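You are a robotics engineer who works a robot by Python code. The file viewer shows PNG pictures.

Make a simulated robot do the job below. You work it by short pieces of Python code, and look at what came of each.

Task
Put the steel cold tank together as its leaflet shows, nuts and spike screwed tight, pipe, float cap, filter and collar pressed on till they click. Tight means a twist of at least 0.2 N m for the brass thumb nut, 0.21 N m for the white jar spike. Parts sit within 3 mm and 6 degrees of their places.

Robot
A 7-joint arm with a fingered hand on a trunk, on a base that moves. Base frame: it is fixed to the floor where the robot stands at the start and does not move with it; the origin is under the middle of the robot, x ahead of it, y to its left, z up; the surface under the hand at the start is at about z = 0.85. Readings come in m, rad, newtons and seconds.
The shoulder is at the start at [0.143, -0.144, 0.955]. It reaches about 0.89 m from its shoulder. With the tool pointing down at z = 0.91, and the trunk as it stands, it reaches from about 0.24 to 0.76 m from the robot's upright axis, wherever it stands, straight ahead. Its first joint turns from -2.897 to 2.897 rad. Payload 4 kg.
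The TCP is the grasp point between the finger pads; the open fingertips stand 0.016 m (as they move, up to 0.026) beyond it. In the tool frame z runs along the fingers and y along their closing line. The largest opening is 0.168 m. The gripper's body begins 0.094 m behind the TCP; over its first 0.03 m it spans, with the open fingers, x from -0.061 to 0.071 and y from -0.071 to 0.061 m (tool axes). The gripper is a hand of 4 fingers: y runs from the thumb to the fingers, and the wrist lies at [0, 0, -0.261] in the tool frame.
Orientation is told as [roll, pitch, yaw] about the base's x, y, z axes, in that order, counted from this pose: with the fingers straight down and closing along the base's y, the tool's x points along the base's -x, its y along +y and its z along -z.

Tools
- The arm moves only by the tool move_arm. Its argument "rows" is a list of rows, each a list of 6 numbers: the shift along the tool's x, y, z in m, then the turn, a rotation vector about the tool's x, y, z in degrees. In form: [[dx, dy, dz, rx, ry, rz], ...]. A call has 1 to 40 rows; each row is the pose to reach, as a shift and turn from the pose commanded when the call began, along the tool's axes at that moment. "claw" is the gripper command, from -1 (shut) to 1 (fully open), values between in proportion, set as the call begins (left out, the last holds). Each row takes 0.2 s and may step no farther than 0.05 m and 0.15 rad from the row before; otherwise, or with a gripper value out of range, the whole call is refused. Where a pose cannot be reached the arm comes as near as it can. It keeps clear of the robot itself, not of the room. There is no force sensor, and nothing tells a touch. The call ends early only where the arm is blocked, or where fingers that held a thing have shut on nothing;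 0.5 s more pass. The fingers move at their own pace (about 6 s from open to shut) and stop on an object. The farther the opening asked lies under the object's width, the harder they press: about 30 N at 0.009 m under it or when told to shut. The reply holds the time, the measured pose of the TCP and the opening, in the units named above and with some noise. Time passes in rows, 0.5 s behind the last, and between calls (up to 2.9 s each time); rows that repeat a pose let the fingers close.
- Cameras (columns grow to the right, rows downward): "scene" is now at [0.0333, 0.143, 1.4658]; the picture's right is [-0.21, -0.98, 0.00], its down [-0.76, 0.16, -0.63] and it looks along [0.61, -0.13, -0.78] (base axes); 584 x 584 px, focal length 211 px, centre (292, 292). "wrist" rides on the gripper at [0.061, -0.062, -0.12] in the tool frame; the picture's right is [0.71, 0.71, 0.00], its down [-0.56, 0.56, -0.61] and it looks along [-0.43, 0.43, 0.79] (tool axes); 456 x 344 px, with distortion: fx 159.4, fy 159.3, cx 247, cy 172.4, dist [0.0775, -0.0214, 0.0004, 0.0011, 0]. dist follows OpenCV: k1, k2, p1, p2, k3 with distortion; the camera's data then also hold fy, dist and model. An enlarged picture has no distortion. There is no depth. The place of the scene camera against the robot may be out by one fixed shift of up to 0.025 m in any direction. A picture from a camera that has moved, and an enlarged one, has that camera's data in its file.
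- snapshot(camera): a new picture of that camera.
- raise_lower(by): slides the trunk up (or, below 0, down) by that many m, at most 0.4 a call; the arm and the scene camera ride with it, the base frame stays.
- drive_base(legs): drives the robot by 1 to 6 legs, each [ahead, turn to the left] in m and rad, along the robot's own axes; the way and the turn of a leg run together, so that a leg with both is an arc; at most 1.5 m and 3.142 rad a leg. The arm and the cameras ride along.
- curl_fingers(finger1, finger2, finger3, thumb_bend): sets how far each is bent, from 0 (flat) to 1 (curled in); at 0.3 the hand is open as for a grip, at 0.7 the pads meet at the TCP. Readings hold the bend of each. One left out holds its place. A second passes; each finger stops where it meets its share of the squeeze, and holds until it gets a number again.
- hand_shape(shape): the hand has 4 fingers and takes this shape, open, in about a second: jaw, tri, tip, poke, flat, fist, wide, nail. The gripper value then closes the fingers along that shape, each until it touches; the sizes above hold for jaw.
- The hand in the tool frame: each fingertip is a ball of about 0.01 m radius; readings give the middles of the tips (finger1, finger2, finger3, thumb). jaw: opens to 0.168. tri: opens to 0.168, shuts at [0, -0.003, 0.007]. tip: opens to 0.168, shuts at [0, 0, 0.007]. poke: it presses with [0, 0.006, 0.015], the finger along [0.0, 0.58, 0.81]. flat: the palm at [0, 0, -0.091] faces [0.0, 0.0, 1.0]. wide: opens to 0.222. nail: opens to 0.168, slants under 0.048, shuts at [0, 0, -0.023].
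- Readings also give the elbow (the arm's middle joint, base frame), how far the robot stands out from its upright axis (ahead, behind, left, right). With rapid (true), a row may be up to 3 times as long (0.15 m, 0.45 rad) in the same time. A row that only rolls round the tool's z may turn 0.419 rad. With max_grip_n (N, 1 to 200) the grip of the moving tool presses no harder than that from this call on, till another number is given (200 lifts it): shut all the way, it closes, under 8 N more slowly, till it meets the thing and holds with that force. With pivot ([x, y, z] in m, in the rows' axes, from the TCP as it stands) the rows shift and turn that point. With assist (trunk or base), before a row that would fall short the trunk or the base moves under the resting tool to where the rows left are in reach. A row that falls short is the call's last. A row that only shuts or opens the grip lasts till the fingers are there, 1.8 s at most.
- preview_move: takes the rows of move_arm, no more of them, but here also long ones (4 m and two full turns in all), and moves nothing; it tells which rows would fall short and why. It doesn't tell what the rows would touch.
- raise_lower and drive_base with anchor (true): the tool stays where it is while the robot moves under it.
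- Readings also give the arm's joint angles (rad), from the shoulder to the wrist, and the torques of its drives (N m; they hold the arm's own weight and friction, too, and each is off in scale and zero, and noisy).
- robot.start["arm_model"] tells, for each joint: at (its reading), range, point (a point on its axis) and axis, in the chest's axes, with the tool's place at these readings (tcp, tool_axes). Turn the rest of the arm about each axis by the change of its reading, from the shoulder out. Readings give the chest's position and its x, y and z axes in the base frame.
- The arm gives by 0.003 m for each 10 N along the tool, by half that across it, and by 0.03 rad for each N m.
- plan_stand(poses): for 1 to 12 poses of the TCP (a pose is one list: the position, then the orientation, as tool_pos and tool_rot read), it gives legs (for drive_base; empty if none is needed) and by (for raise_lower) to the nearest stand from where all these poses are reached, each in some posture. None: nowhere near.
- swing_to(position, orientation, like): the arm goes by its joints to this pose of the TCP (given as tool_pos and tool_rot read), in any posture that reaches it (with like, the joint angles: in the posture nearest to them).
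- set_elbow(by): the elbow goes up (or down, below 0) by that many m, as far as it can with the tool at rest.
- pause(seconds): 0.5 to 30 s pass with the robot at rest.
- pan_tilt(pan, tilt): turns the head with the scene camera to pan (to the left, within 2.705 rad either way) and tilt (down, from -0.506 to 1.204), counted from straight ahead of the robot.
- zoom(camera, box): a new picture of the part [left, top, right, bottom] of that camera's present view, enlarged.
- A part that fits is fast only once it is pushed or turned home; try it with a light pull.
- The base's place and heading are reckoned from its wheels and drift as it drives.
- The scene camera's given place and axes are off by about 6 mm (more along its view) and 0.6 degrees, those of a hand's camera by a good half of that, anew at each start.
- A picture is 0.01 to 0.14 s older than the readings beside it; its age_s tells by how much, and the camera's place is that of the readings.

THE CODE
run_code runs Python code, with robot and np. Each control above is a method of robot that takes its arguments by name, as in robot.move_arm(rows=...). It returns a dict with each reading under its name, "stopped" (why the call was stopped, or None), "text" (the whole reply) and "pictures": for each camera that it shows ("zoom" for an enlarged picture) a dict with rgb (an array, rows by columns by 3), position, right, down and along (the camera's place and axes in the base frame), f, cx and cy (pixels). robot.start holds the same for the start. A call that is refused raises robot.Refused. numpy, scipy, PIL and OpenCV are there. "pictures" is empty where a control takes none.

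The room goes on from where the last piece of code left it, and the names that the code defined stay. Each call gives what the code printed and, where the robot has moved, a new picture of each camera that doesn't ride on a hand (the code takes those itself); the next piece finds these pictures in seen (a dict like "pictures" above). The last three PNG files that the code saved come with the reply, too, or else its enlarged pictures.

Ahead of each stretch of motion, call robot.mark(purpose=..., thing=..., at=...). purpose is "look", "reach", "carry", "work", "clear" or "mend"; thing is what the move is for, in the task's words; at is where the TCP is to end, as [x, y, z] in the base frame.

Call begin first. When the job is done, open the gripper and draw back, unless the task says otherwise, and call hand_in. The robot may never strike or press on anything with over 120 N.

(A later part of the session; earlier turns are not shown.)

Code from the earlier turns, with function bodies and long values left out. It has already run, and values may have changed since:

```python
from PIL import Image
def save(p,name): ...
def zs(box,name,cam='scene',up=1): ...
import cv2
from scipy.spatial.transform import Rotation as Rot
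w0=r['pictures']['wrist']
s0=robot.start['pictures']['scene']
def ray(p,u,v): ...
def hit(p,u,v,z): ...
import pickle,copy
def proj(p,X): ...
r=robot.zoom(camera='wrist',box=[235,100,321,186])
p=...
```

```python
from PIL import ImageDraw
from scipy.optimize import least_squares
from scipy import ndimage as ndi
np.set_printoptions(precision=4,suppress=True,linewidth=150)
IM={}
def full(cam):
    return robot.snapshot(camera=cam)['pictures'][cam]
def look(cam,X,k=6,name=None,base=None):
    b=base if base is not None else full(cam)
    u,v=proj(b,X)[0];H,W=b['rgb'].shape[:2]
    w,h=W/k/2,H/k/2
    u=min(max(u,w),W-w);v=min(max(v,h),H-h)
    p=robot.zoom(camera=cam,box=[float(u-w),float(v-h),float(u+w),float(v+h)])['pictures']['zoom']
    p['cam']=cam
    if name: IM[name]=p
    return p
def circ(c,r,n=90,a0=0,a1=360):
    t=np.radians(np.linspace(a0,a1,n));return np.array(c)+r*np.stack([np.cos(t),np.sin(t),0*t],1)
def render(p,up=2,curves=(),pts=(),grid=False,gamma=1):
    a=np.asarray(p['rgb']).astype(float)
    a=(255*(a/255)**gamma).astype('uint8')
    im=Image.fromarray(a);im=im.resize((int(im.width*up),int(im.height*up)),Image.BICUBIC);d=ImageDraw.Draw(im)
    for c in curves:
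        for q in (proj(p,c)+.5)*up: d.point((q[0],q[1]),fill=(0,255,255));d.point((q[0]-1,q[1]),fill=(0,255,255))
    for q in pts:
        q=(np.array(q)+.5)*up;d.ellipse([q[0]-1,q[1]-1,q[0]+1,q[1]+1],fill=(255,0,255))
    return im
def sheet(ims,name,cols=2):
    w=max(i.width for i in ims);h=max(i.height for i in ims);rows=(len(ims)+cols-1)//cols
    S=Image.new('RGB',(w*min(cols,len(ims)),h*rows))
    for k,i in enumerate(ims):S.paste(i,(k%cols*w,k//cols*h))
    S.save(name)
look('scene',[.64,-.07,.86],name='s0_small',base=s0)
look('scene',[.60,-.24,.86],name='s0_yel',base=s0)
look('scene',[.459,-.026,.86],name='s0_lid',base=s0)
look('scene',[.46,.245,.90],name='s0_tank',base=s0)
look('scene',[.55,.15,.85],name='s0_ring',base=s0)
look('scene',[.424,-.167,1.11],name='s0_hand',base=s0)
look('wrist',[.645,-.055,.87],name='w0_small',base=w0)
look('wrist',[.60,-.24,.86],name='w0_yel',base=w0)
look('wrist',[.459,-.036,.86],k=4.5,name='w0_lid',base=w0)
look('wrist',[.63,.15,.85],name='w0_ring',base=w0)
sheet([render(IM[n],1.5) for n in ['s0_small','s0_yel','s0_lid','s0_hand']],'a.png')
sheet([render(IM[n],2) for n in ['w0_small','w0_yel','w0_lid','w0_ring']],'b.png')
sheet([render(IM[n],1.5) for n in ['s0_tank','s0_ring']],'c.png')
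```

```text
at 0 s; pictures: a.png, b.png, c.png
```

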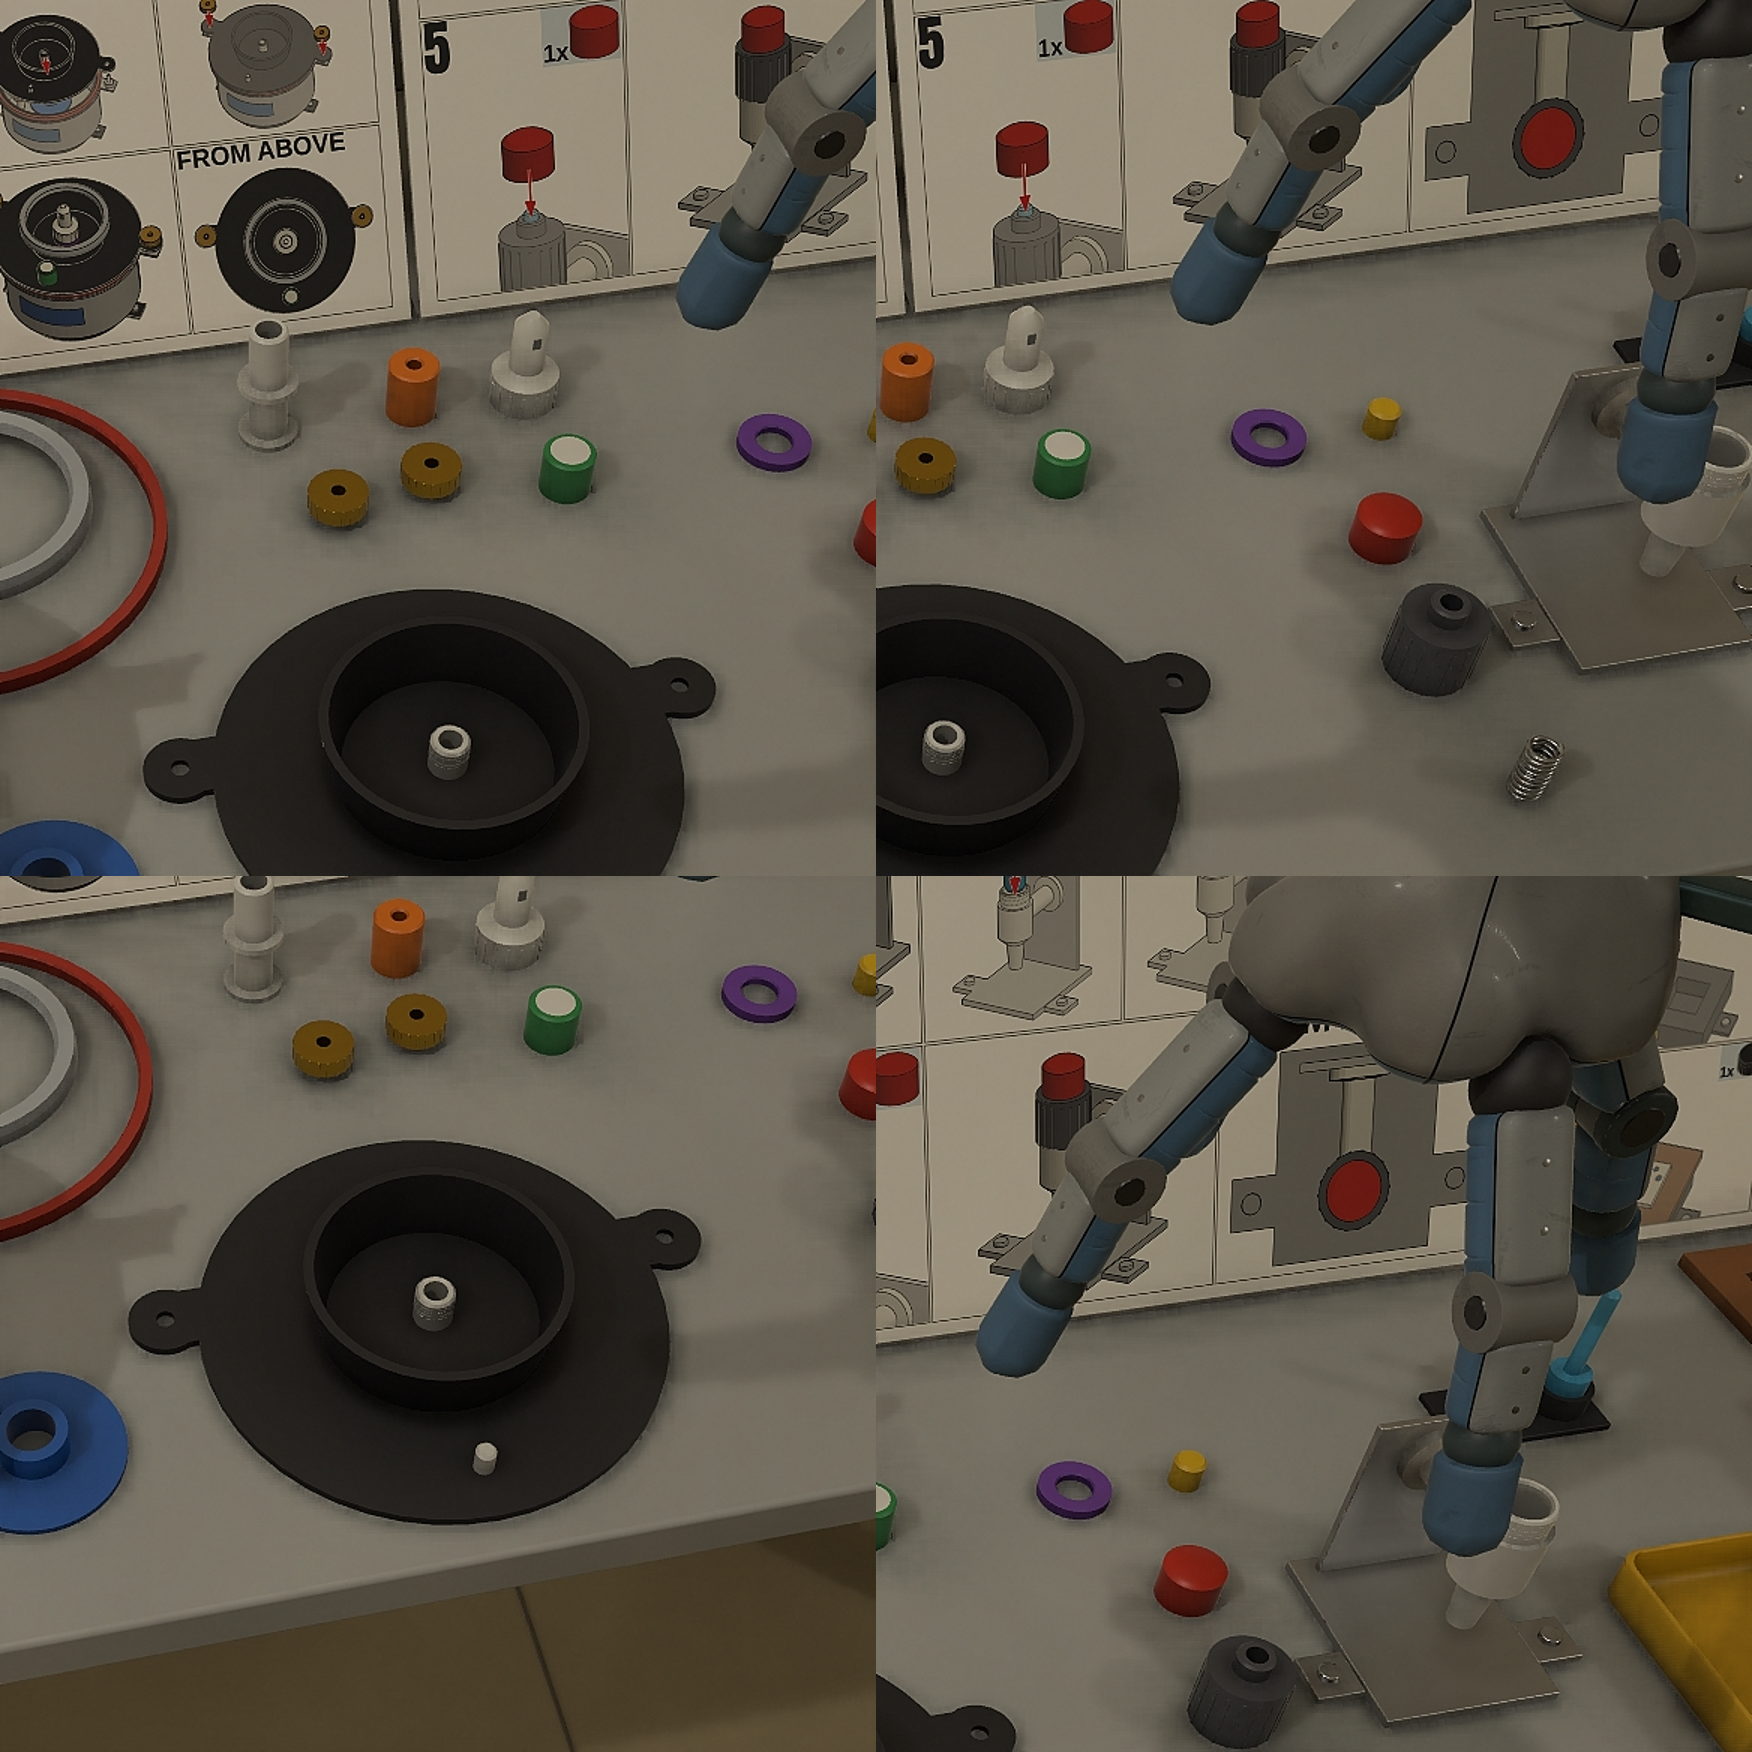

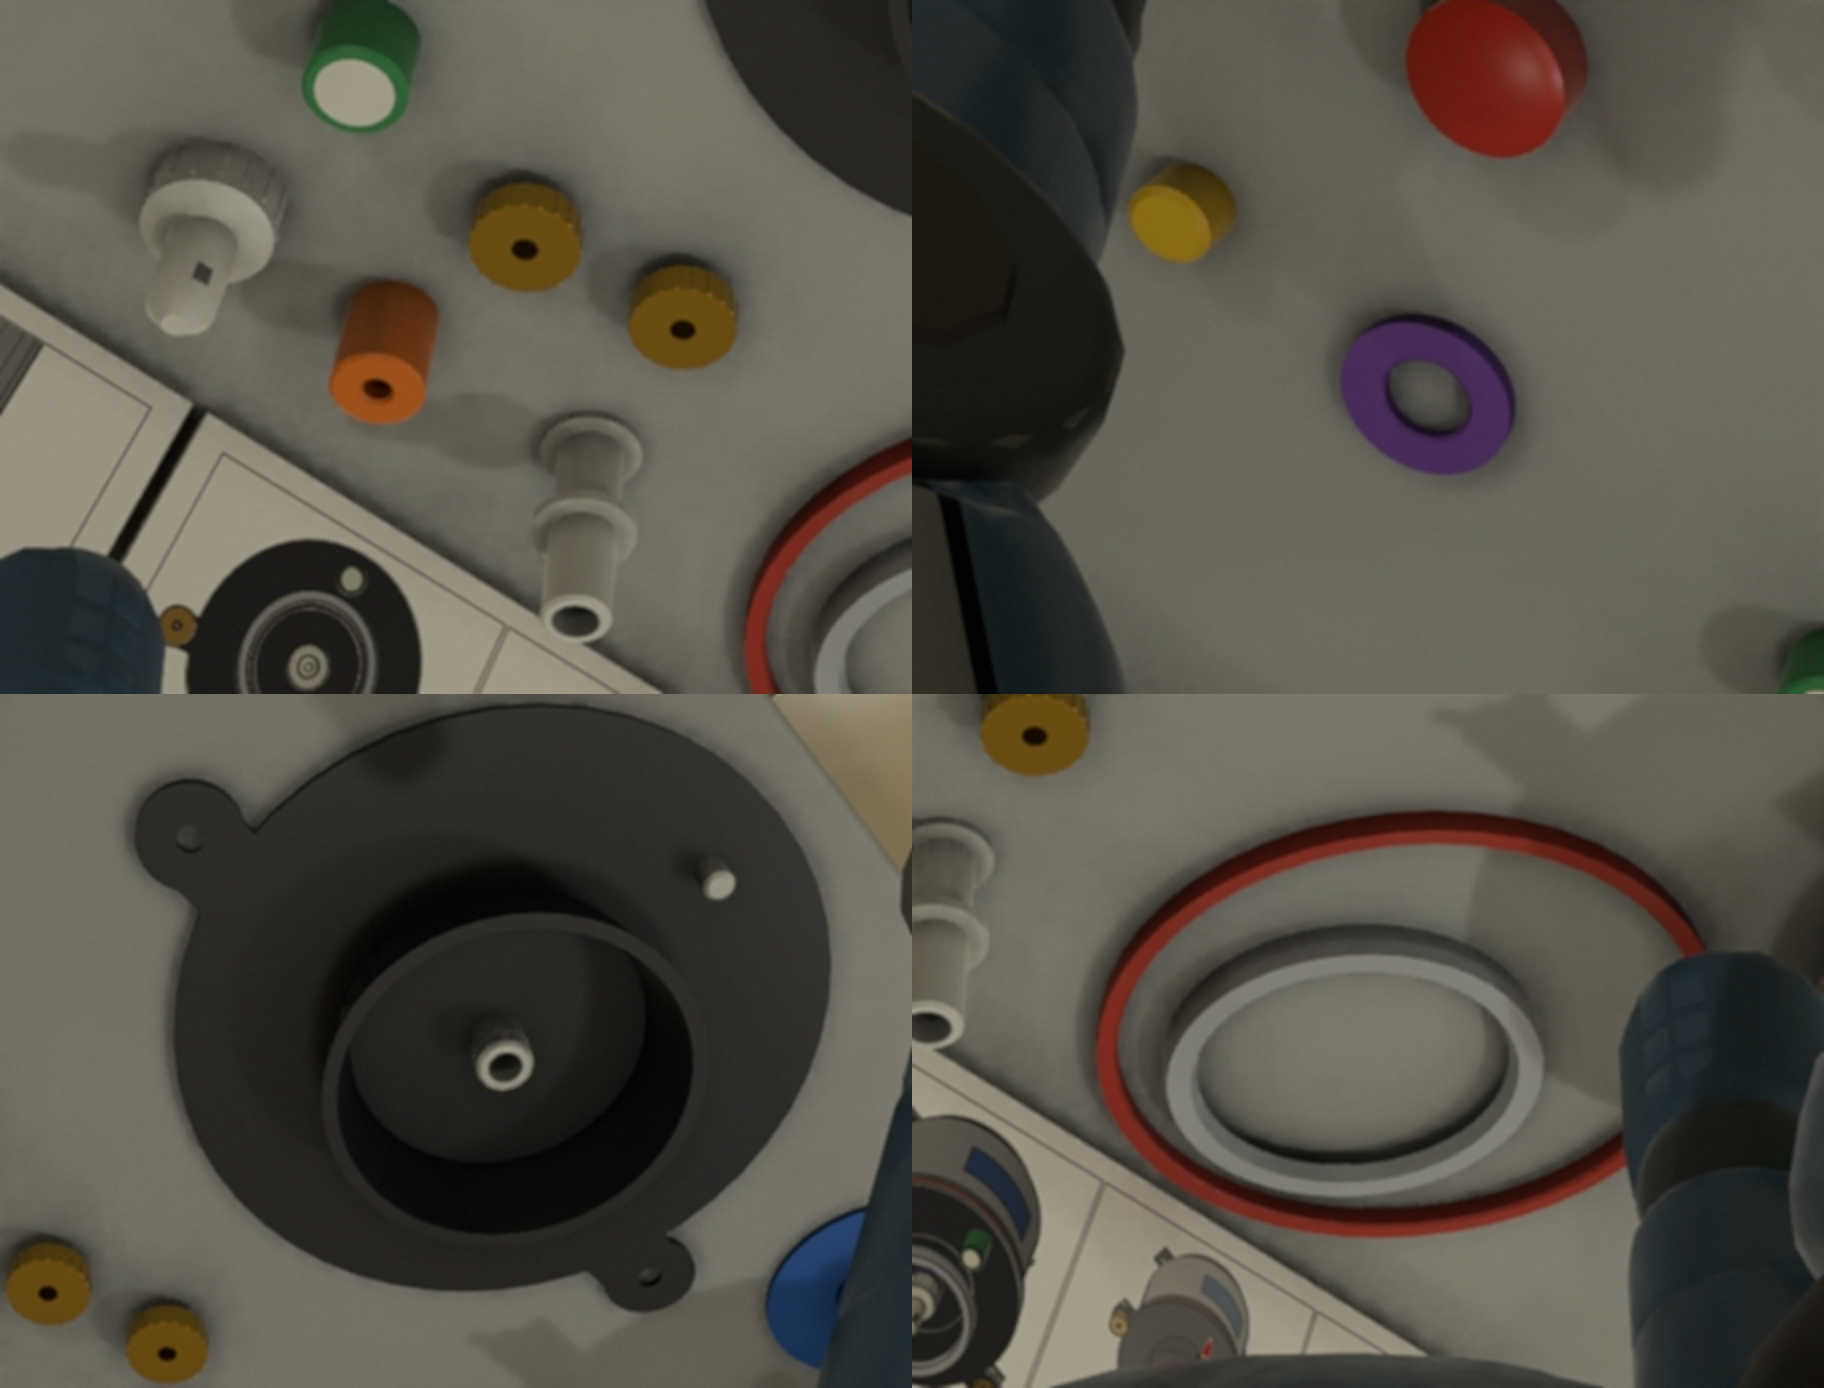

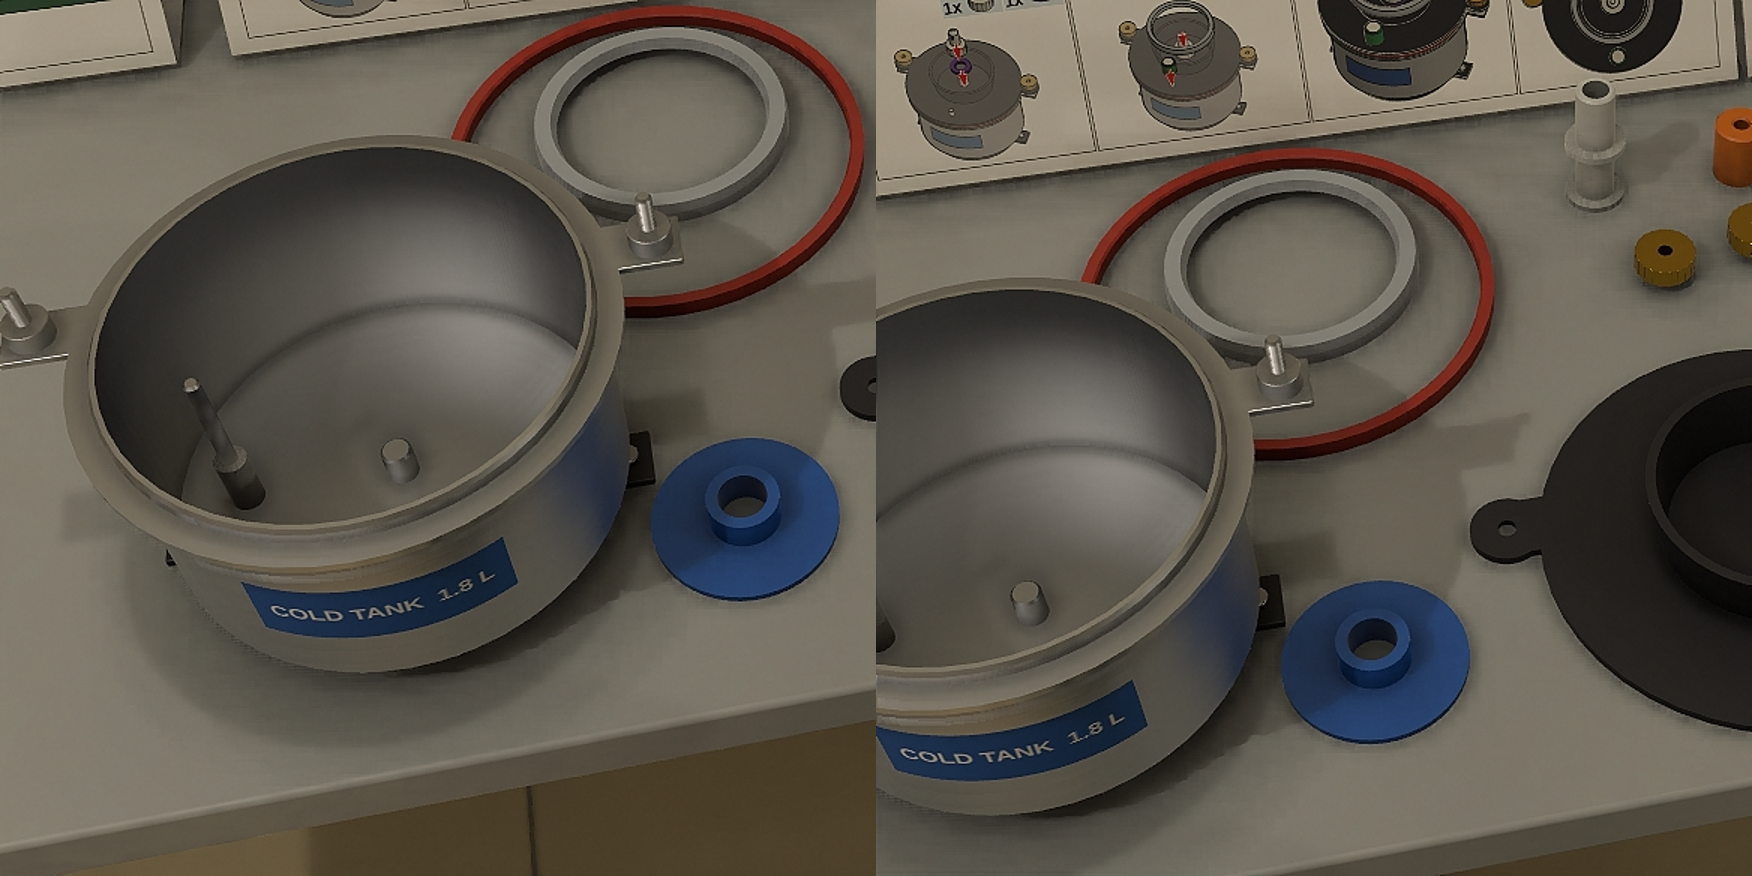

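```python
def render(p,up=2,curves=(),pts=(),gamma=1,crop=None):
    a=np.asarray(p['rgb']).astype(float)
    a=(255*(a/255)**gamma).astype('uint8')
    im=Image.fromarray(a);o=np.zeros(2)
    if crop is not None: crop=[int(x) for x in crop];im=im.crop(crop);o=np.array(crop[:2])
    im=im.resize((int(im.width*up),int(im.height*up)),Image.BICUBIC);d=ImageDraw.Draw(im)
    for c in curves:
        for q in (proj(p,c)-o)*up: d.rectangle([q[0]-1,q[1]-1,q[0],q[1]],fill=(0,255,255))
    for q in pts:
        q=(np.array(q)-o)*up;d.rectangle([q[0]-1,q[1]-1,q[0],q[1]],fill=(255,0,255))
    return im
def samp(p,uv):
    a=p['rgb'].astype(float)
    return np.stack([ndi.map_coordinates(a[...,k],[uv[:,1]-.5,uv[:,0]-.5],order=1,cval=np.nan) for k in range(3)],1)
def fitc(p,c,r,w=None,arcs=((0,360),),sign=0,it=3,n=72,fixr=False):
    """fit a level circle at height c[2]; sign +1: brighter outside"""
    c=np.array(c,float);w=w or .3*r
    for k in range(it):
        E=[]
        for a0,a1 in arcs:
            for t in np.radians(np.linspace(a0,a1,max(4,int(n*(a1-a0)/360)),endpoint=False)):
                s=np.linspace(r-w,r+w,61);P=c+np.outer(s,[np.cos(t),np.sin(t),0]);uv=proj(p,P)
                v=samp(p,uv)
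                if np.isnan(v).any():continue
                step=np.linalg.norm(uv[1]-uv[0])
                g=ndi.gaussian_filter1d(v,max(.8/step,1),axis=0,order=1,mode='nearest')
                m=np.linalg.norm(g,axis=1) if sign==0 else sign*g.sum(1)
                i=np.argmax(m)
                if 0<i<60:
                    dd=.5*(m[i-1]-m[i+1])/(m[i-1]-2*m[i]+m[i+1]-1e-12);E.append(P[i]+dd*(P[1]-P[0]))
        E=np.array(E)
        px=np.linalg.norm(c-p['position'])/p['f']
        f=lambda x:np.linalg.norm(E[:,:2]-x[:2],axis=1)-(r if fixr else x[2])
        s=least_squares(f,[c[0],c[1],r],loss='cauchy',f_scale=px*.5,x_scale=1e-3)
        c[:2]=s.x[:2];r=r if fixr else s.x[2];w=max(w*.7,min(w,3*px))
    return c,r,np.median(abs(s.fun))/px,E
def tri(obs):
    A=np.zeros((3,3));b=np.zeros(3);R=[ray(p,*uv) for p,uv in obs]
    for o,d in R:M=np.eye(3)-np.outer(d,d);A+=M;b+=M@o
    X=np.linalg.solve(A,b);return X,[np.linalg.norm(np.cross(X-o,d)) for o,d in R]
OBS={}
def ob(img,up,off,**kw):
    for n,uv in kw.items(): OBS[(img,n)]=(np.array(uv)-off)/up
ob('s0_small',1.5,(0,0),pipe=(268,329),orange=(414,364),nutA=(338.5,490.5),nutB=(431.5,463),green=(570,449.5),purple=(774.5,439.5),lstub=(450,739.5),earR=(679.5,684.5),earL=(179.5,767.5))
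ob('s0_yel',1.5,(876,0),yellow=(1384.5,409.5));ob('s0_lid',1.5,(0,876),vent=(486.5,1451.5))
ob('w0_small',2,(0,0),pipe=(577,620),orange=(377,388.5),nutA=(682.5,329.5),nutB=(524.5,249.5),green=(354.5,92.5))
ob('w0_yel',2,(912,0),yellow=(1170,224),purple=(1427,397.5))
ob('w0_lid',2,(0,694),lstub=(505,1065),earR=(190,838),earL=(650,1277),vent=(719,884.5))
ob('s0_small',1.5,(0,0),Lc=(286,241),Lf=(291,296.5),Ln=(362,216));ob('w0_small',2,(0,0),Lc=(308,667),Lf=(351.5,580),Ln=(177,625.5))
for n in sorted({k[1] for k in OBS}):
    X,e=tri([(IM[i],uv) for (i,m),uv in OBS.items() if m==n]);print(n,X,np.array(e))
```

```text
Lc [ 0.7433 -0.0215  0.8981] [0.0025 0.0025]
Lf [ 0.7303 -0.0213  0.8753] [0.0024 0.0024]
Ln [ 0.7473 -0.0593  0.9037] [0.0023 0.0023]
earL [0.4752 0.0796 0.8595] [0.0041 0.0041]
earR [ 0.4756 -0.1302  0.858 ] [0.0037 0.0037]
green [ 0.6011 -0.1203  0.8751] [0.0032 0.0032]
lstub [ 0.4557 -0.0253  0.8742] [0.0041 0.0041]
nutA [ 0.6046 -0.0153  0.8681] [0.0031 0.0031]
nutB [ 0.6134 -0.0602  0.8675] [0.003 0.003]
orange [ 0.6628 -0.0642  0.8824] [0.0029 0.0029]
pipe [0.6619 0.0046 0.9158] [0.0031 0.0031]
purple [ 0.6064 -0.2235  0.856 ] [0.0031 0.0031]
vent [ 0.3833 -0.0255  0.8692] [0.0041 0.0041]
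yellow [ 0.6046 -0.2777  0.8632] [0.0028 0.0028]
at 0 s; pictures: none, as the robot has not moved
```

```python
CAL={'scene':np.zeros(6),'wrist':np.zeros(6)};VC={}
def vkey(p): return (p['cam'],)+tuple(np.round(np.r_[p['position'],p['along']],4))
def axes(p):
    R=np.stack([p['right'],p['down'],p['along']],1);U,S,V=np.linalg.svd(R);return U@V
def fix(p,cal=None,vc=None):
    if isinstance(p,str):p=IM[p]
    cal=(cal or CAL)[p['cam']];R=axes(p);q=dict(p)
    v=(VC if vc is None else vc).get(vkey(p),np.zeros(6))
    q['position']=p['position']+R@cal[:3]+v[:3];R=Rot.from_rotvec(v[3:]).as_matrix()@R@Rot.from_rotvec(cal[3:]).as_matrix()
    q['right'],q['down'],q['along']=R.T;return q
PT={}
def BA(sv=(.0004,.001),extra=None,verbose=True):
    from collections import Counter
    cnt=Counter(n for n in {(vkey(IM[i]),n) for i,n in OBS} for n in [n[1]]);names=[n for n in sorted(cnt) if cnt[n]>1]
    O=[(i,n,uv) for (i,n),uv in OBS.items() if n in names]
    imgs=sorted({o[0] for o in O});vs=sorted({vkey(IM[i]) for i in imgs})
    X0=np.array([tri([(fix(i),uv) for i,m,uv in O if m==n])[0] for n in names])
    G={i:([names.index(n) for j,n,uv in O if j==i],np.array([uv for j,n,uv in O if j==i])) for i in imgs}
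    def unpack(x):
        return {'scene':x[:6],'wrist':x[6:12]},{v:x[12+6*k:18+6*k] for k,v in enumerate(vs)},x[12+6*len(vs):].reshape(-1,3)
    def f(x):
        cal,vc,X=unpack(x);r=[]
        for i in imgs: r.append(((proj(fix(i,cal,vc),X[G[i][0]])-G[i][1])/.5).ravel())
        r+= [x[:3]/.015,x[3:6]/.01,x[6:9]/.004,x[9:12]/.006]
        for v in vs:r+=[vc[v][:3]/sv[0],vc[v][3:]/sv[1]]
        if extra:r.append(np.array(extra(dict(zip(names,X)),cal,vc)))
        return np.concatenate(r)
    s=least_squares(f,np.r_[CAL['scene'],CAL['wrist'],np.zeros(6*len(vs)),X0.ravel()],x_scale=1e-3,loss='soft_l1',f_scale=2)
    cal,vc,X=unpack(s.x);CAL.update(cal);VC.clear();VC.update(vc);PT.update(zip(names,X))
    sd=np.sqrt(np.diag(np.linalg.inv(s.jac.T@s.jac)));sc,_,sX=unpack(sd)
    if verbose:
        for c in cal:print(c,cal[c]*1e3,'+-',np.round(sc[c]*1e3,1))
        for v in vs:print(v[0],np.array(v[1:4]),np.round(vc[v]*1e3,2))
        for k,n in enumerate(names):print(n,X[k],np.round(sX[k]*1e3,1),'res',[round(float(np.linalg.norm(proj(fix(i),X[k])[0]-uv)),1) for i,m,uv in O if m==n])
def ex(P,cal,vc): return [(P['earL'][2]-P['earR'][2])/.0005,(P['nutA'][2]-P['nutB'][2])/.0002]
BA(extra=ex)
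look('scene',[.475,.275,.92],name='s0_tank2',base=s0)
render(IM['s0_tank2'],3,crop=(20,80,480,490),gamma=.8).save('a.png')
render(IM['s0_small'],5,crop=(140,195,410,365),gamma=.8).save('b.png')
```

```text
scene [ 5.9507  8.3441 -0.6504  4.0195  0.7127 -4.8941] +- [ 9.4  7.4 12.5  6.2  6.2  4.8]
wrist [-0.1717  0.6793  0.1169  2.3587 -1.1662  1.4609] +- [4.  3.9 3.9 5.5 5.2 4.9]
scene [0.0333 0.143  1.4658] [-0.01 -0.   -0.   -0.04 -0.03  0.03]
wrist [ 0.3631 -0.2306  1.2326] [ 0.01  0.    0.   -0.05  0.05 -0.05]
Lc [ 0.7374 -0.0253  0.8997] [12.6  6.9 11.5] res [0.1, 0.1]
Lf [ 0.7246 -0.0252  0.877 ] [12.3  6.9 12.1] res [0.2, 0.2]
Ln [ 0.7409 -0.0629  0.9059] [12.7  6.2 11.3] res [0.0, 0.0]
earL [0.4719 0.0756 0.8592] [ 6.1  9.1 12.3] res [0.1, 0.1]
earR [ 0.472  -0.1332  0.8591] [ 5.9  4.7 12.3] res [0.1, 0.1]
green [ 0.596  -0.1234  0.8775] [ 8.8  4.9 11.9] res [0.2, 0.1]
lstub [ 0.4523 -0.0287  0.8746] [ 5.5  6.6 11.8] res [0.2, 0.2]
nutA [ 0.6001 -0.0191  0.8694] [ 8.9  6.9 12.1] res [0.3, 0.3]
nutB [ 0.6085 -0.0638  0.8694] [ 9.1  6.  12.1] res [0.3, 0.2]
orange [ 0.6573 -0.0677  0.8845] [10.4  5.9 11.8] res [0.1, 0.1]
pipe [0.6569 0.0006 0.9168] [10.3  7.4 10.8] res [0.3, 0.2]
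purple [ 0.6008 -0.2256  0.8594] [ 9.1  4.6 12.8] res [0.3, 0.2]
vent [ 0.3802 -0.0287  0.8692] [ 4.6  6.5 11.9] res [0.2, 0.1]
yellow [ 0.5989 -0.279   0.8671] [ 9.2  5.2 12.8] res [0.3, 0.2]
at 0 s; pictures: a.png, b.png
```

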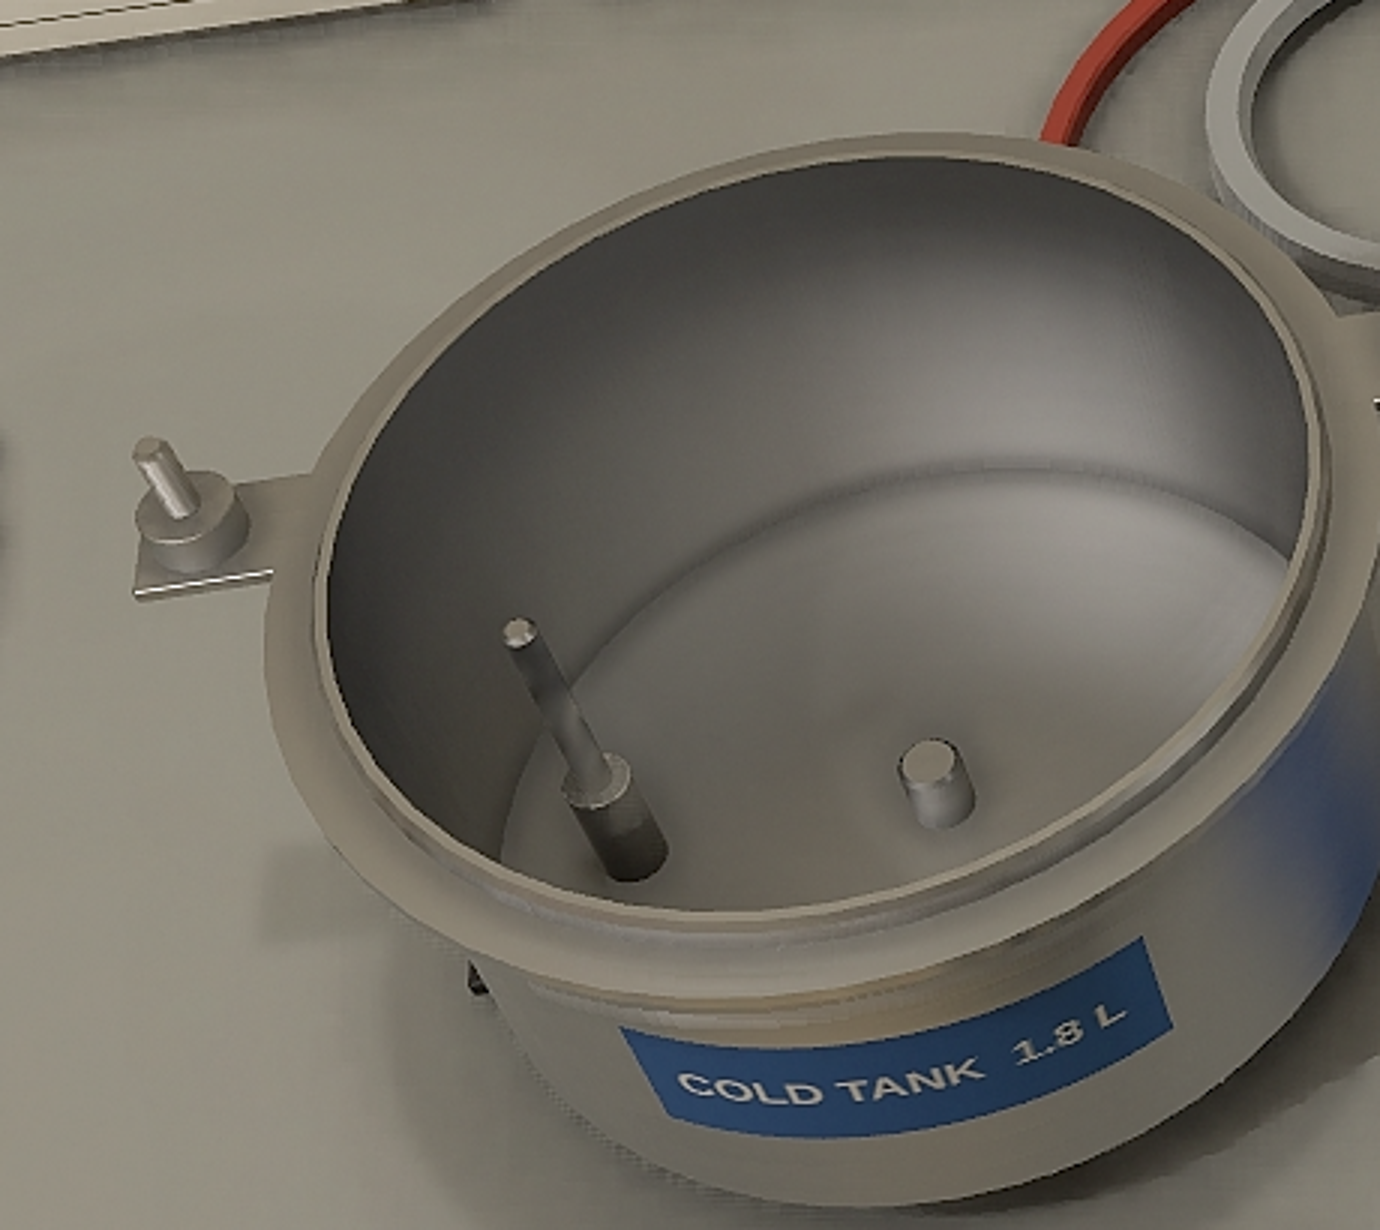

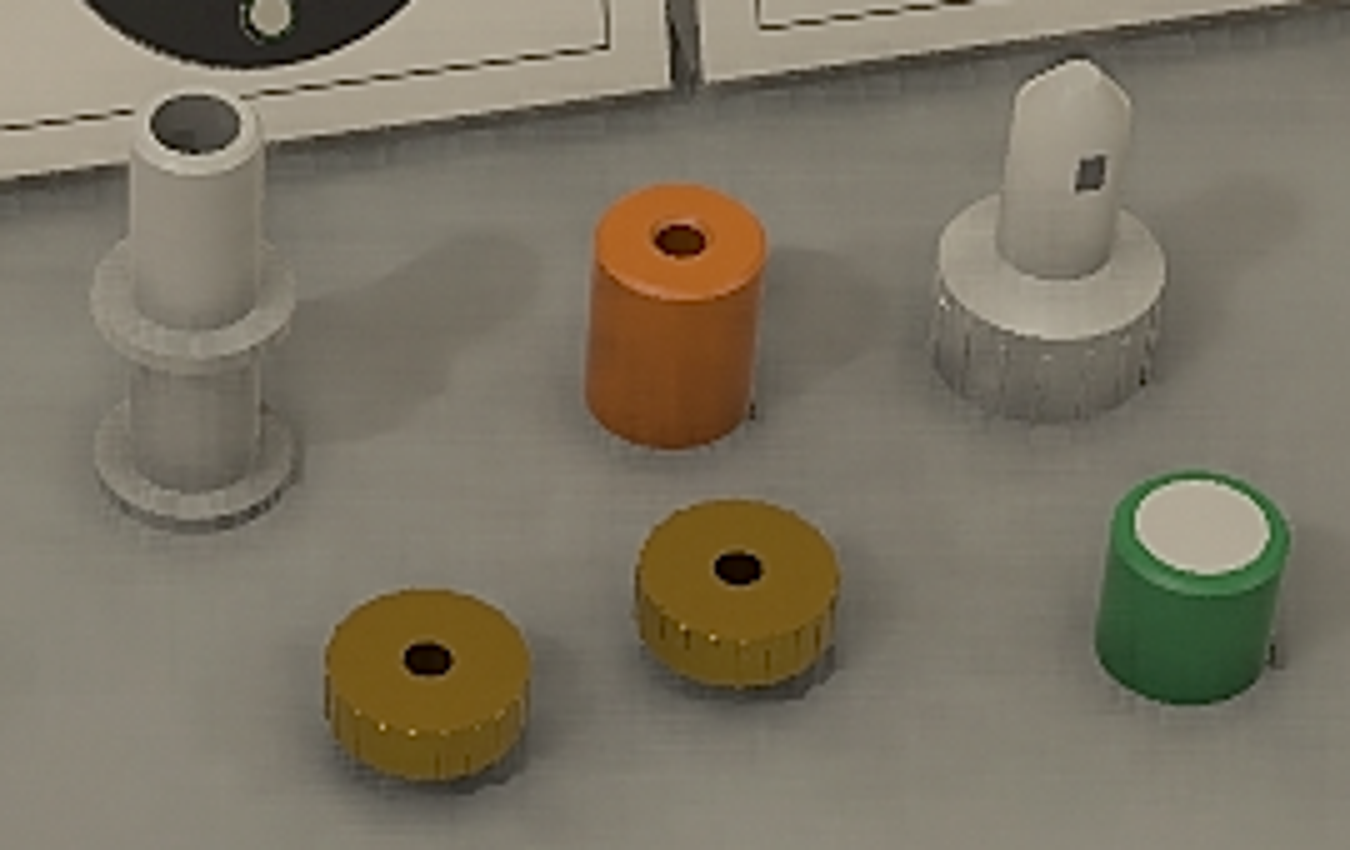

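```python
def cr(uv,up,crop): return np.array(uv)/up+np.array(crop[:2])
c=(20,80);t2=fix('s0_tank2');t1=fix('s0_tank')
for n,uv in dict(studL=(150,451),rod=(519,632),stub=(930,762)).items():OBS[('s0_tank2',n)]=cr(uv,3,c)
OBS[('s0_tank','studR')]=np.array([643,198])/1.5
for z in [.94,.95,.96,.97,.98]:
    a=hit(t2,*OBS[('s0_tank2','studL')],z);b=hit(t1,*OBS[('s0_tank','studR')],z);print(z,a,b,np.linalg.norm(a-b))
def zat(p,uv,xy):
    o,d=ray(p,*uv);t=(np.array(xy[:2])-o[:2])@d[:2]/(d[:2]@d[:2]);return o+t*d
ss=fix('s0_small');c2=(140,195)
print('pipe base',zat(ss,cr((196,462),5,c2),PT['pipe']),'flange top',zat(ss,cr((194,292),5,c2),PT['pipe']))
print('orange base',zat(ss,cr((670,391),5,c2),PT['orange']),'green',zat(ss,cr((1183,642),5,c2),PT['green']))
def wid(p,X,npx): return npx*((np.array(X)-p['position'])@p['along'])/p['f']
for n,w in dict(pipe=134,orange=171,nutA=203,green=178).items():print(n,wid(ss,PT[n],w/5))
print('flange',wid(ss,PT['pipe']-[0,0,.03],203/5),'bore',wid(ss,PT['pipe'],90/5),'spike',wid(ss,[.65,-.125,.875],228/5),wid(ss,[.65,-.125,.89],118/5))
def ex2(p,c,r,**k):
    c,r,e,E=fitc(p,c,r,**k);print(c,round(r,5),round(e,2));return c,r,E
print('red ring');wr=fix('w0_ring');sr=fix('s0_ring')
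for z in [.862]:
    P=np.array([hit(wr,*(np.array(q)-[912,694])/2,z) for q in [(1098,1050),(1430,829),(1380,1237),(1200,893),(1600,1180),(1660,900)]])
    s=least_squares(lambda x:np.linalg.norm(P[:,:2]-x[:2],axis=1)-x[2],[.6,.15,.08]);print(s.x,s.fun)
    P=np.array([hit(wr,*(np.array(q)-[912,694])/2,z+.004) for q in [(1166,1085),(1360,954),(1340,1197),(1544,1065)]])
    s=least_squares(lambda x:np.linalg.norm(P[:,:2]-x[:2],axis=1)-x[2],[.6,.15,.08]);print(s.x,s.fun)
```

```text
0.94 [0.5147 0.3794 0.94  ] [0.5151 0.1532 0.94  ] 0.2261857288033358
0.95 [0.5053 0.3748 0.95  ] [0.5057 0.153  0.95  ] 0.2218448149670113
0.96 [0.4959 0.3702 0.96  ] [0.4963 0.1527 0.96  ] 0.2175039011306869
0.97 [0.4865 0.3656 0.97  ] [0.4869 0.1524 0.97  ] 0.21316298729436248
0.98 [0.4772 0.3609 0.98  ] [0.4775 0.1521 0.98  ] 0.20882207345803808
pipe base [ 0.6568 -0.      0.8564] flange top [0.6569 0.0004 0.8875]
orange base [ 0.6572 -0.0681  0.8566] green [ 0.5958 -0.1238  0.8556]
pipe 0.01760939464213068
orange 0.02340167856086489
nutA 0.026813928211673294
green 0.023654765967379112
flange 0.027423839500121845 bore 0.011827205356654932 spike 0.031579811488234896 0.01612685218312452
red ring
[0.6177 0.1468 0.0904] [-0.0005  0.0001  0.0002  0.0005 -0.     -0.0002]
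[0.634  0.1426 0.0553] [ 0.0001 -0.0001 -0.      0.    ]
at 0 s; pictures: none, as the robot has not moved
```

```python
TC=np.array([.4773,.2565])
print('stub top',zat(t2,cr((930,762),3,c),TC),'base',zat(t2,cr((944,806),3,c),TC))
zf=zat(t2,cr((944,806),3,c),TC)[2];rb=hit(t2,*cr((637,856),3,c),zf);print('rod base',rb,zat(t2,cr((597,780),3,c),rb),zat(t2,cr((519,632),3,c),rb))
print('stud base',zat(t2,cr((186,508),3,c),[.4772,.3609]),zat(t2,cr((200,538),3,c),[.4772,.3609]))
for z in [.96,.965]:
    P=np.array([hit(t2,*cr(q,3,c),z) for q in [(329,610),(900,157),(1307,460),(730,911),(540,294),(1100,790)]])
    s=least_squares(lambda x:np.linalg.norm(P[:,:2]-x[:2],axis=1)-x[2],[.47,.25,.08]);print(z,s.x,s.fun)
    P=np.array([hit(t2,*cr(q,3,c),z-.005) for q in [(264,660),(920,131),(730,996),(440,918)]])
    s=least_squares(lambda x:np.linalg.norm(P[:,:2]-x[:2],axis=1)-x[2],[.47,.25,.08]);print(z-.005,s.x,s.fun)
print(wid(t2,[*TC,.88],60/3),wid(t2,[*rb[:2],.95],36/3))
print(hit(sr,(1375.5-876)/1.5,661/1.5,.857),wid(sr,[.43,.14,.857],187/1.5),wid(sr,[.43,.14,.87],75/1.5),wid(sr,[.43,.14,.87],49/1.5))
print(zat(sr,((1372.5-876)/1.5,639/1.5),hit(sr,(1375.5-876)/1.5,661/1.5,.857)))
p=fix('s0_hand');st=robot.start
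tips=np.array(st['tool_pos'])+np.array(st['fingertips'])*[-1,1,-1]
def ball(p,X,r=.01):
    d=X-p['position'];d/=np.linalg.norm(d);a=np.cross(d,[0,0,1.]);a/=np.linalg.norm(a);b=np.cross(d,a);t=np.linspace(0,6.283,40)
    return X+r*(np.outer(np.cos(t),a)+np.outer(np.sin(t),b))
render(p,2,curves=[ball(p,t) for t in tips]).save('a.png')
w0['cam']='wrist';p=fix(w0);render(p,3,curves=[ball(p,t) for t in tips]).save('b.png')
```

```text
stub top [0.476  0.2611 0.8632] base [0.4759 0.2617 0.8487]
rod base [0.4761 0.3197 0.8487] [0.4761 0.3198 0.8745] [0.476  0.32   0.9208]
stud base [0.4773 0.3608 0.9649] [0.477  0.3613 0.9572]
0.96 [0.4598 0.2566 0.0802] [ 0.0012  0.0018 -0.0003  0.0004 -0.0024 -0.0007]
0.955 [0.4604 0.2565 0.093 ] [ 0.0006 -0.0001  0.0006 -0.001 ]
0.965 [0.4555 0.2554 0.0794] [ 0.0011  0.0018 -0.0003  0.0004 -0.0024 -0.0006]
0.96 [0.4561 0.2553 0.092 ] [ 0.0006 -0.0001  0.0006 -0.001 ]
0.011296568515862403 0.006176079750758412
[0.4222 0.1347 0.857 ] 0.07075010513816987 0.027977517187947658 0.01827864456279247
[0.4222 0.1346 0.8719]
at 0 s; pictures: a.png, b.png
```

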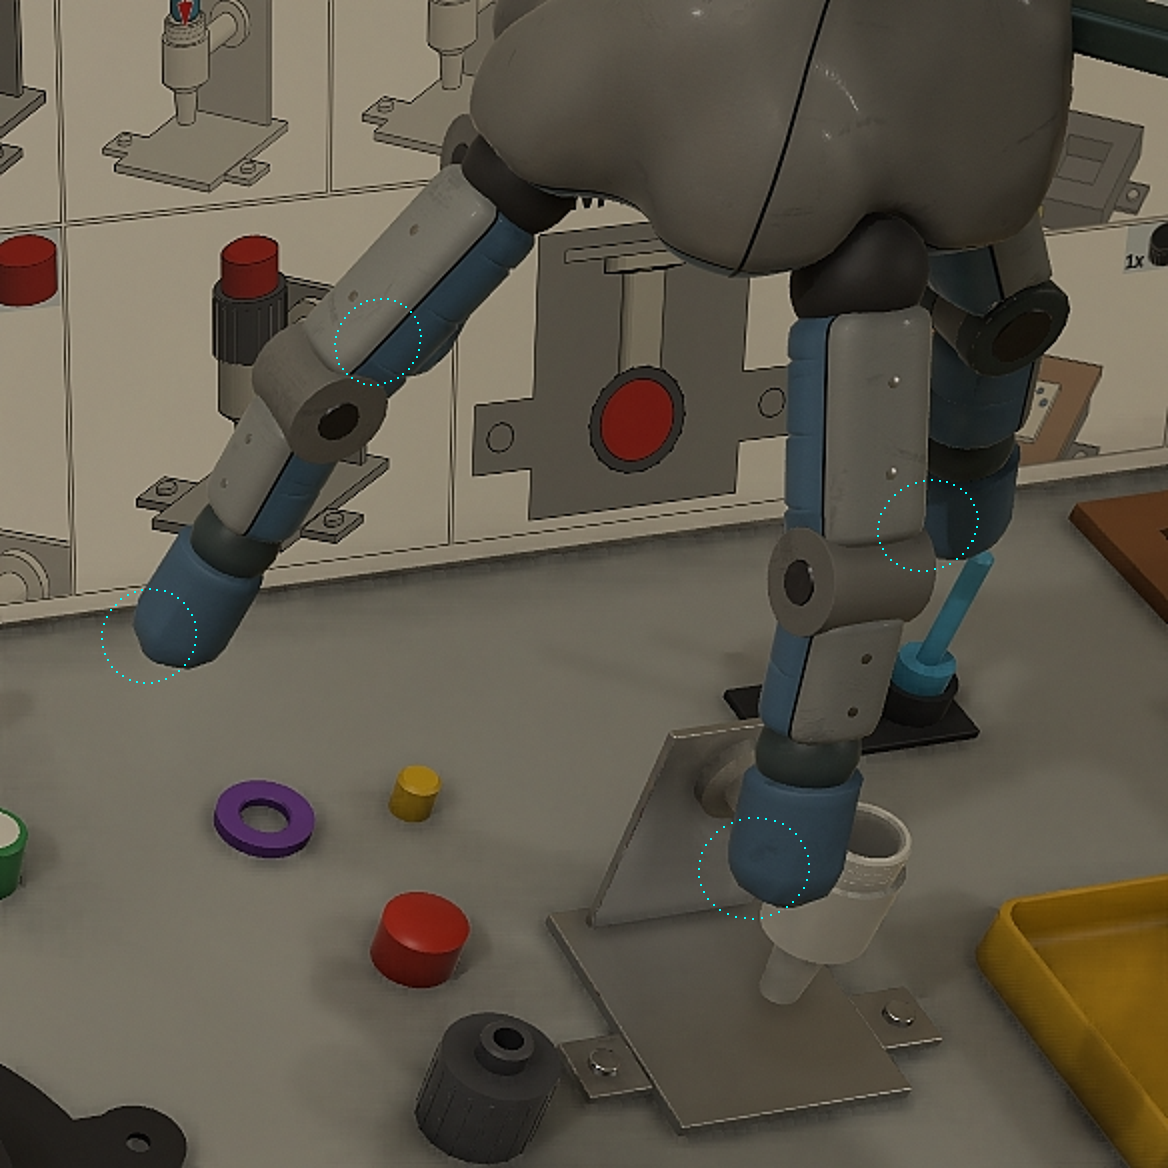

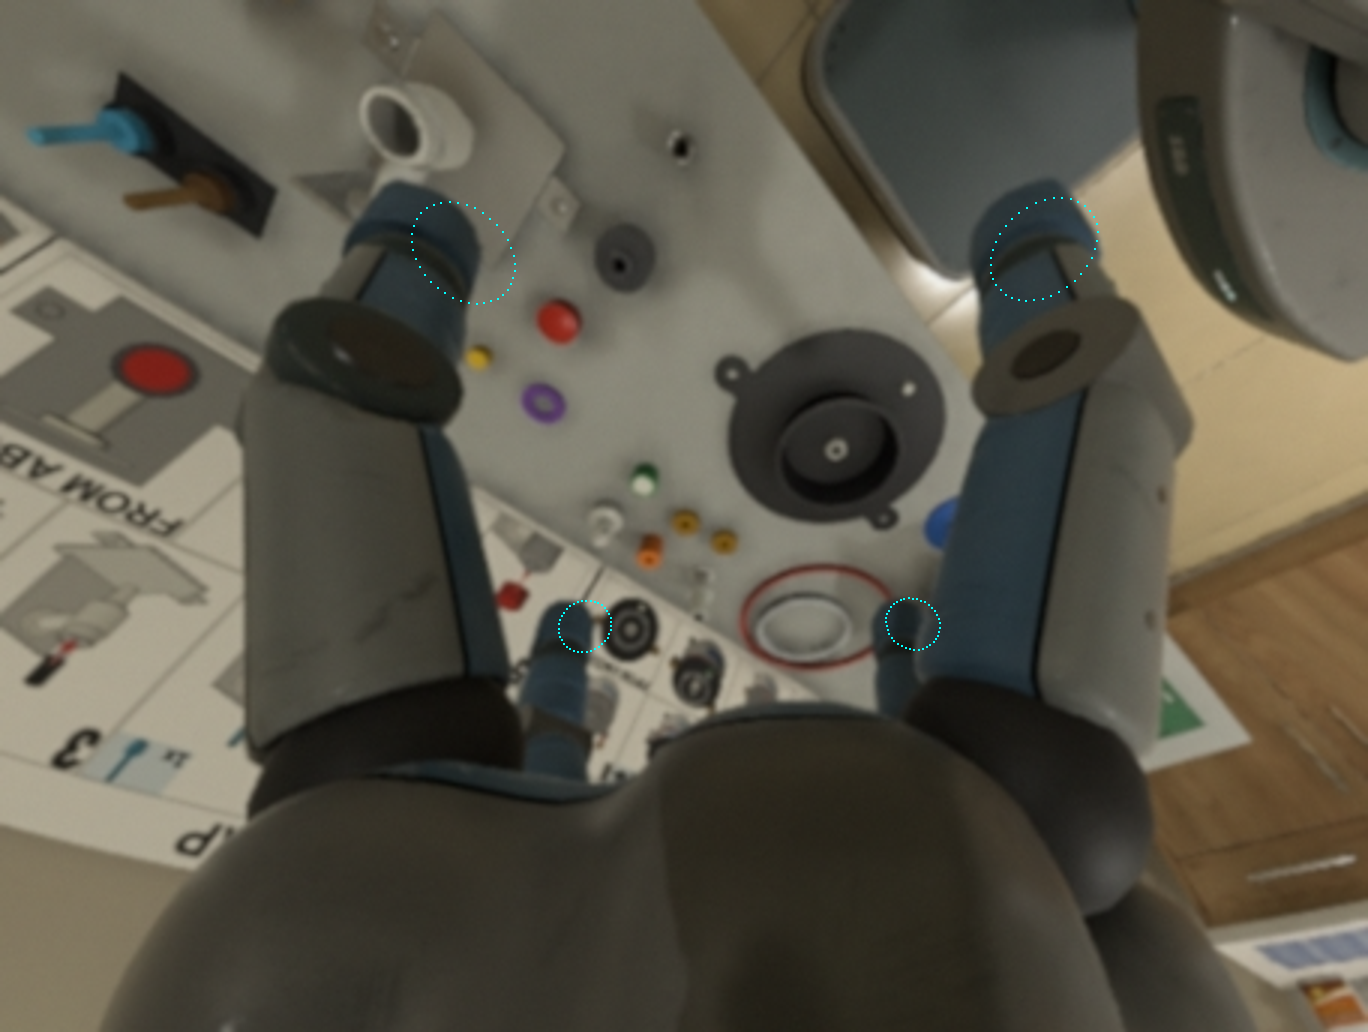

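```python
for k,t in enumerate(tips): look('wrist',t,k=4,name='w0_tip%d'%k,base=w0)
R0=np.diag([-1.,1,-1])
def Rof(yaw,tilt=(0,0)): return Rot.from_rotvec([tilt[0],tilt[1],0]).as_matrix()@Rot.from_euler('z',yaw,degrees=True).as_matrix()@R0
def Rread(r): return Rot.from_euler('xyz',r['tool_rot']).as_matrix()@R0
CMD=dict(p=np.array([.4239,-.1668,1.1130]),yaw=0.,tilt=np.zeros(2))
LOG=[(copy.deepcopy(CMD),robot.start)];LAST=robot.start
def claw(g): return float(np.clip(g/.168*2-1,-1,1))
def report(r):
    print('stopped:',r['stopped'],'| t',r['time'],'pos',r['tool_pos'],'rot',r['tool_rot'],'err mm',np.round((np.array(r['tool_pos'])-CMD['p'])*1e3,1),'gap',r['finger_gap'])
    print('  tips',r['fingertips'],'bend',r['bend']);print('  q',r['joint angles'],'tau',r['joint torques'],'chest',r['chest position'])
def mkrows(S):
    Rc=Rof(CMD['yaw'],CMD['tilt']);rows=[]
    for s in S:
        d=Rc.T@(s[:3]-CMD['p']);rv=Rot.from_matrix(Rc.T@Rof(s[3],s[4:6])).as_rotvec()
        want=-np.radians(s[3]-CMD['yaw']);a=np.linalg.norm(rv)
        if a>1e-6 and abs(rv[2]-want)>3: rv=rv*(a-2*np.pi)/a
        rows.append([float(x) for x in np.r_[d,np.degrees(rv)]])
    return rows
def path(wps,yaw=None,tilt=None,v=.12,n=None,rnd=.03,yspan=(0,1),hold=0):
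    P=[CMD['p']]+[np.array(w,float) for w in wps];D=[P[0]]
    for i in range(1,len(P)-1):
        a,b=P[i-1]-P[i],P[i+1]-P[i];ra=min(rnd,np.linalg.norm(a)/2);rb=min(rnd,np.linalg.norm(b)/2)
        A=P[i]+a/np.linalg.norm(a)*ra;B=P[i]+b/np.linalg.norm(b)*rb
        D+=[(1-t)**2*A+2*t*(1-t)*P[i]+t*t*B for t in np.linspace(0,1,12)]
    D=np.array(D+[P[-1]]);L=np.r_[0,np.cumsum(np.linalg.norm(np.diff(D,axis=0),axis=1)+1e-9)]
    yaw=CMD['yaw'] if yaw is None else yaw;tilt=CMD['tilt'] if tilt is None else np.array(tilt)
    n=n or max(2,int(np.ceil(L[-1]/v/.2)))
    while True:
        u=np.arange(0,n+1)/n;s=.25*u+.75*(1-np.cos(np.pi*u))/2
        X=np.stack([np.interp(s*L[-1],L,D[:,k]) for k in range(3)],1)
        w=np.clip((u-yspan[0])/(yspan[1]-yspan[0]),0,1);w=.5*w+.5*(1-np.cos(np.pi*w))/2
        Y=CMD['yaw']+(yaw-CMD['yaw'])*w;T=CMD['tilt']+np.outer(w,tilt-CMD['tilt'])
        if np.abs(np.diff(Y)).max()<8.3 and np.linalg.norm(np.diff(X,axis=0),axis=1).max()<.048:break
        n+=1
    S=np.c_[X,Y,T][1:];return np.r_[S,np.repeat(S[-1:],hold,0)]
def run(S,gap=None,cl=None,grip=None,quiet=False):
    global LAST
    kw={}
    if gap is not None:kw['claw']=claw(gap)
    if cl is not None:kw['claw']=cl
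    if grip is not None:kw['max_grip_n']=grip
    r=robot.move_arm(rows=mkrows(S),**kw)
    CMD.update(p=S[-1,:3].copy(),yaw=float(S[-1,3]),tilt=S[-1,4:6].copy())
    LAST=r;LOG.append((copy.deepcopy(CMD),{k:v for k,v in r.items() if k!='pictures'}))
    if not quiet or r['stopped']:report(r)
    if r['stopped']:print(r['text'])
    return r
def go(*wps,gap=None,cl=None,grip=None,quiet=False,**k): return run(path(wps,**k),gap,cl,grip,quiet)
def mark(p,t,at): robot.mark(purpose=p,thing=t,at=[float(x) for x in at])
S=path([[.655,0,.985]],yaw=32,n=19)
print(robot.preview_move(rows=mkrows(S))['text'])
mark('reach','pipe',[.657,0,.908])
r=run(S,gap=.055);print(r['pictures'].keys())
w1=full('wrist');w1['cam']='wrist';print(Rread(r).T@(w1['position']-r['tool_pos']),Rof(32).T@(w1['position']-CMD['p']),Rof(32).T@axes(w1),R0.T@axes(w0))
render(fix(w1),3,pts=proj(fix(w1),list(PT.values()))).save('a.png')
render(look('scene',CMD['p'],name='s1_hand'),2).save('b.png')
```

```text
every row is in reach
fingertips at the last pose, as now bent (base frame): [[0.576, -0.05, 0.978], [0.606, 0.078, 0.978], [0.734, 0.049, 0.978], [0.704, -0.079, 0.978]]
stopped: None | t 4.3 pos [0.6555, 0.0004, 0.9852] rot [0.0, 0.001, 0.56] err mm [0.5 0.4 0.2] gap 0.0532
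  tips [[0.0368, -0.0003, 0.007], [-0.0001, 0.0372, 0.0069], [-0.0368, -0.0008, 0.0065], [-0.0002, -0.0367, 0.0071]] bend [0.57, 0.57, 0.57, 0.57]
  q [0.543, -0.731, 0.572, 1.089, 0.009, 1.48, -1.951] tau [1.27, -0.62, -18.14, -5.44, -0.09, 0.01, 0.03] chest [-0.0002, 0.0003, 1.034]
dict_keys([])
[ 0.0627 -0.0635 -0.1203] [ 0.0618 -0.0635 -0.1206] [[ 0.7083 -0.5567 -0.4341]
 [ 0.7059  0.5597  0.4341]
 [ 0.0013 -0.6139  0.7894]] [[ 0.706  -0.5586 -0.4354]
 [ 0.7082  0.5576  0.433 ]
 [ 0.0009 -0.614   0.7893]]
at 4 s; pictures: scene, a.png, b.png
```

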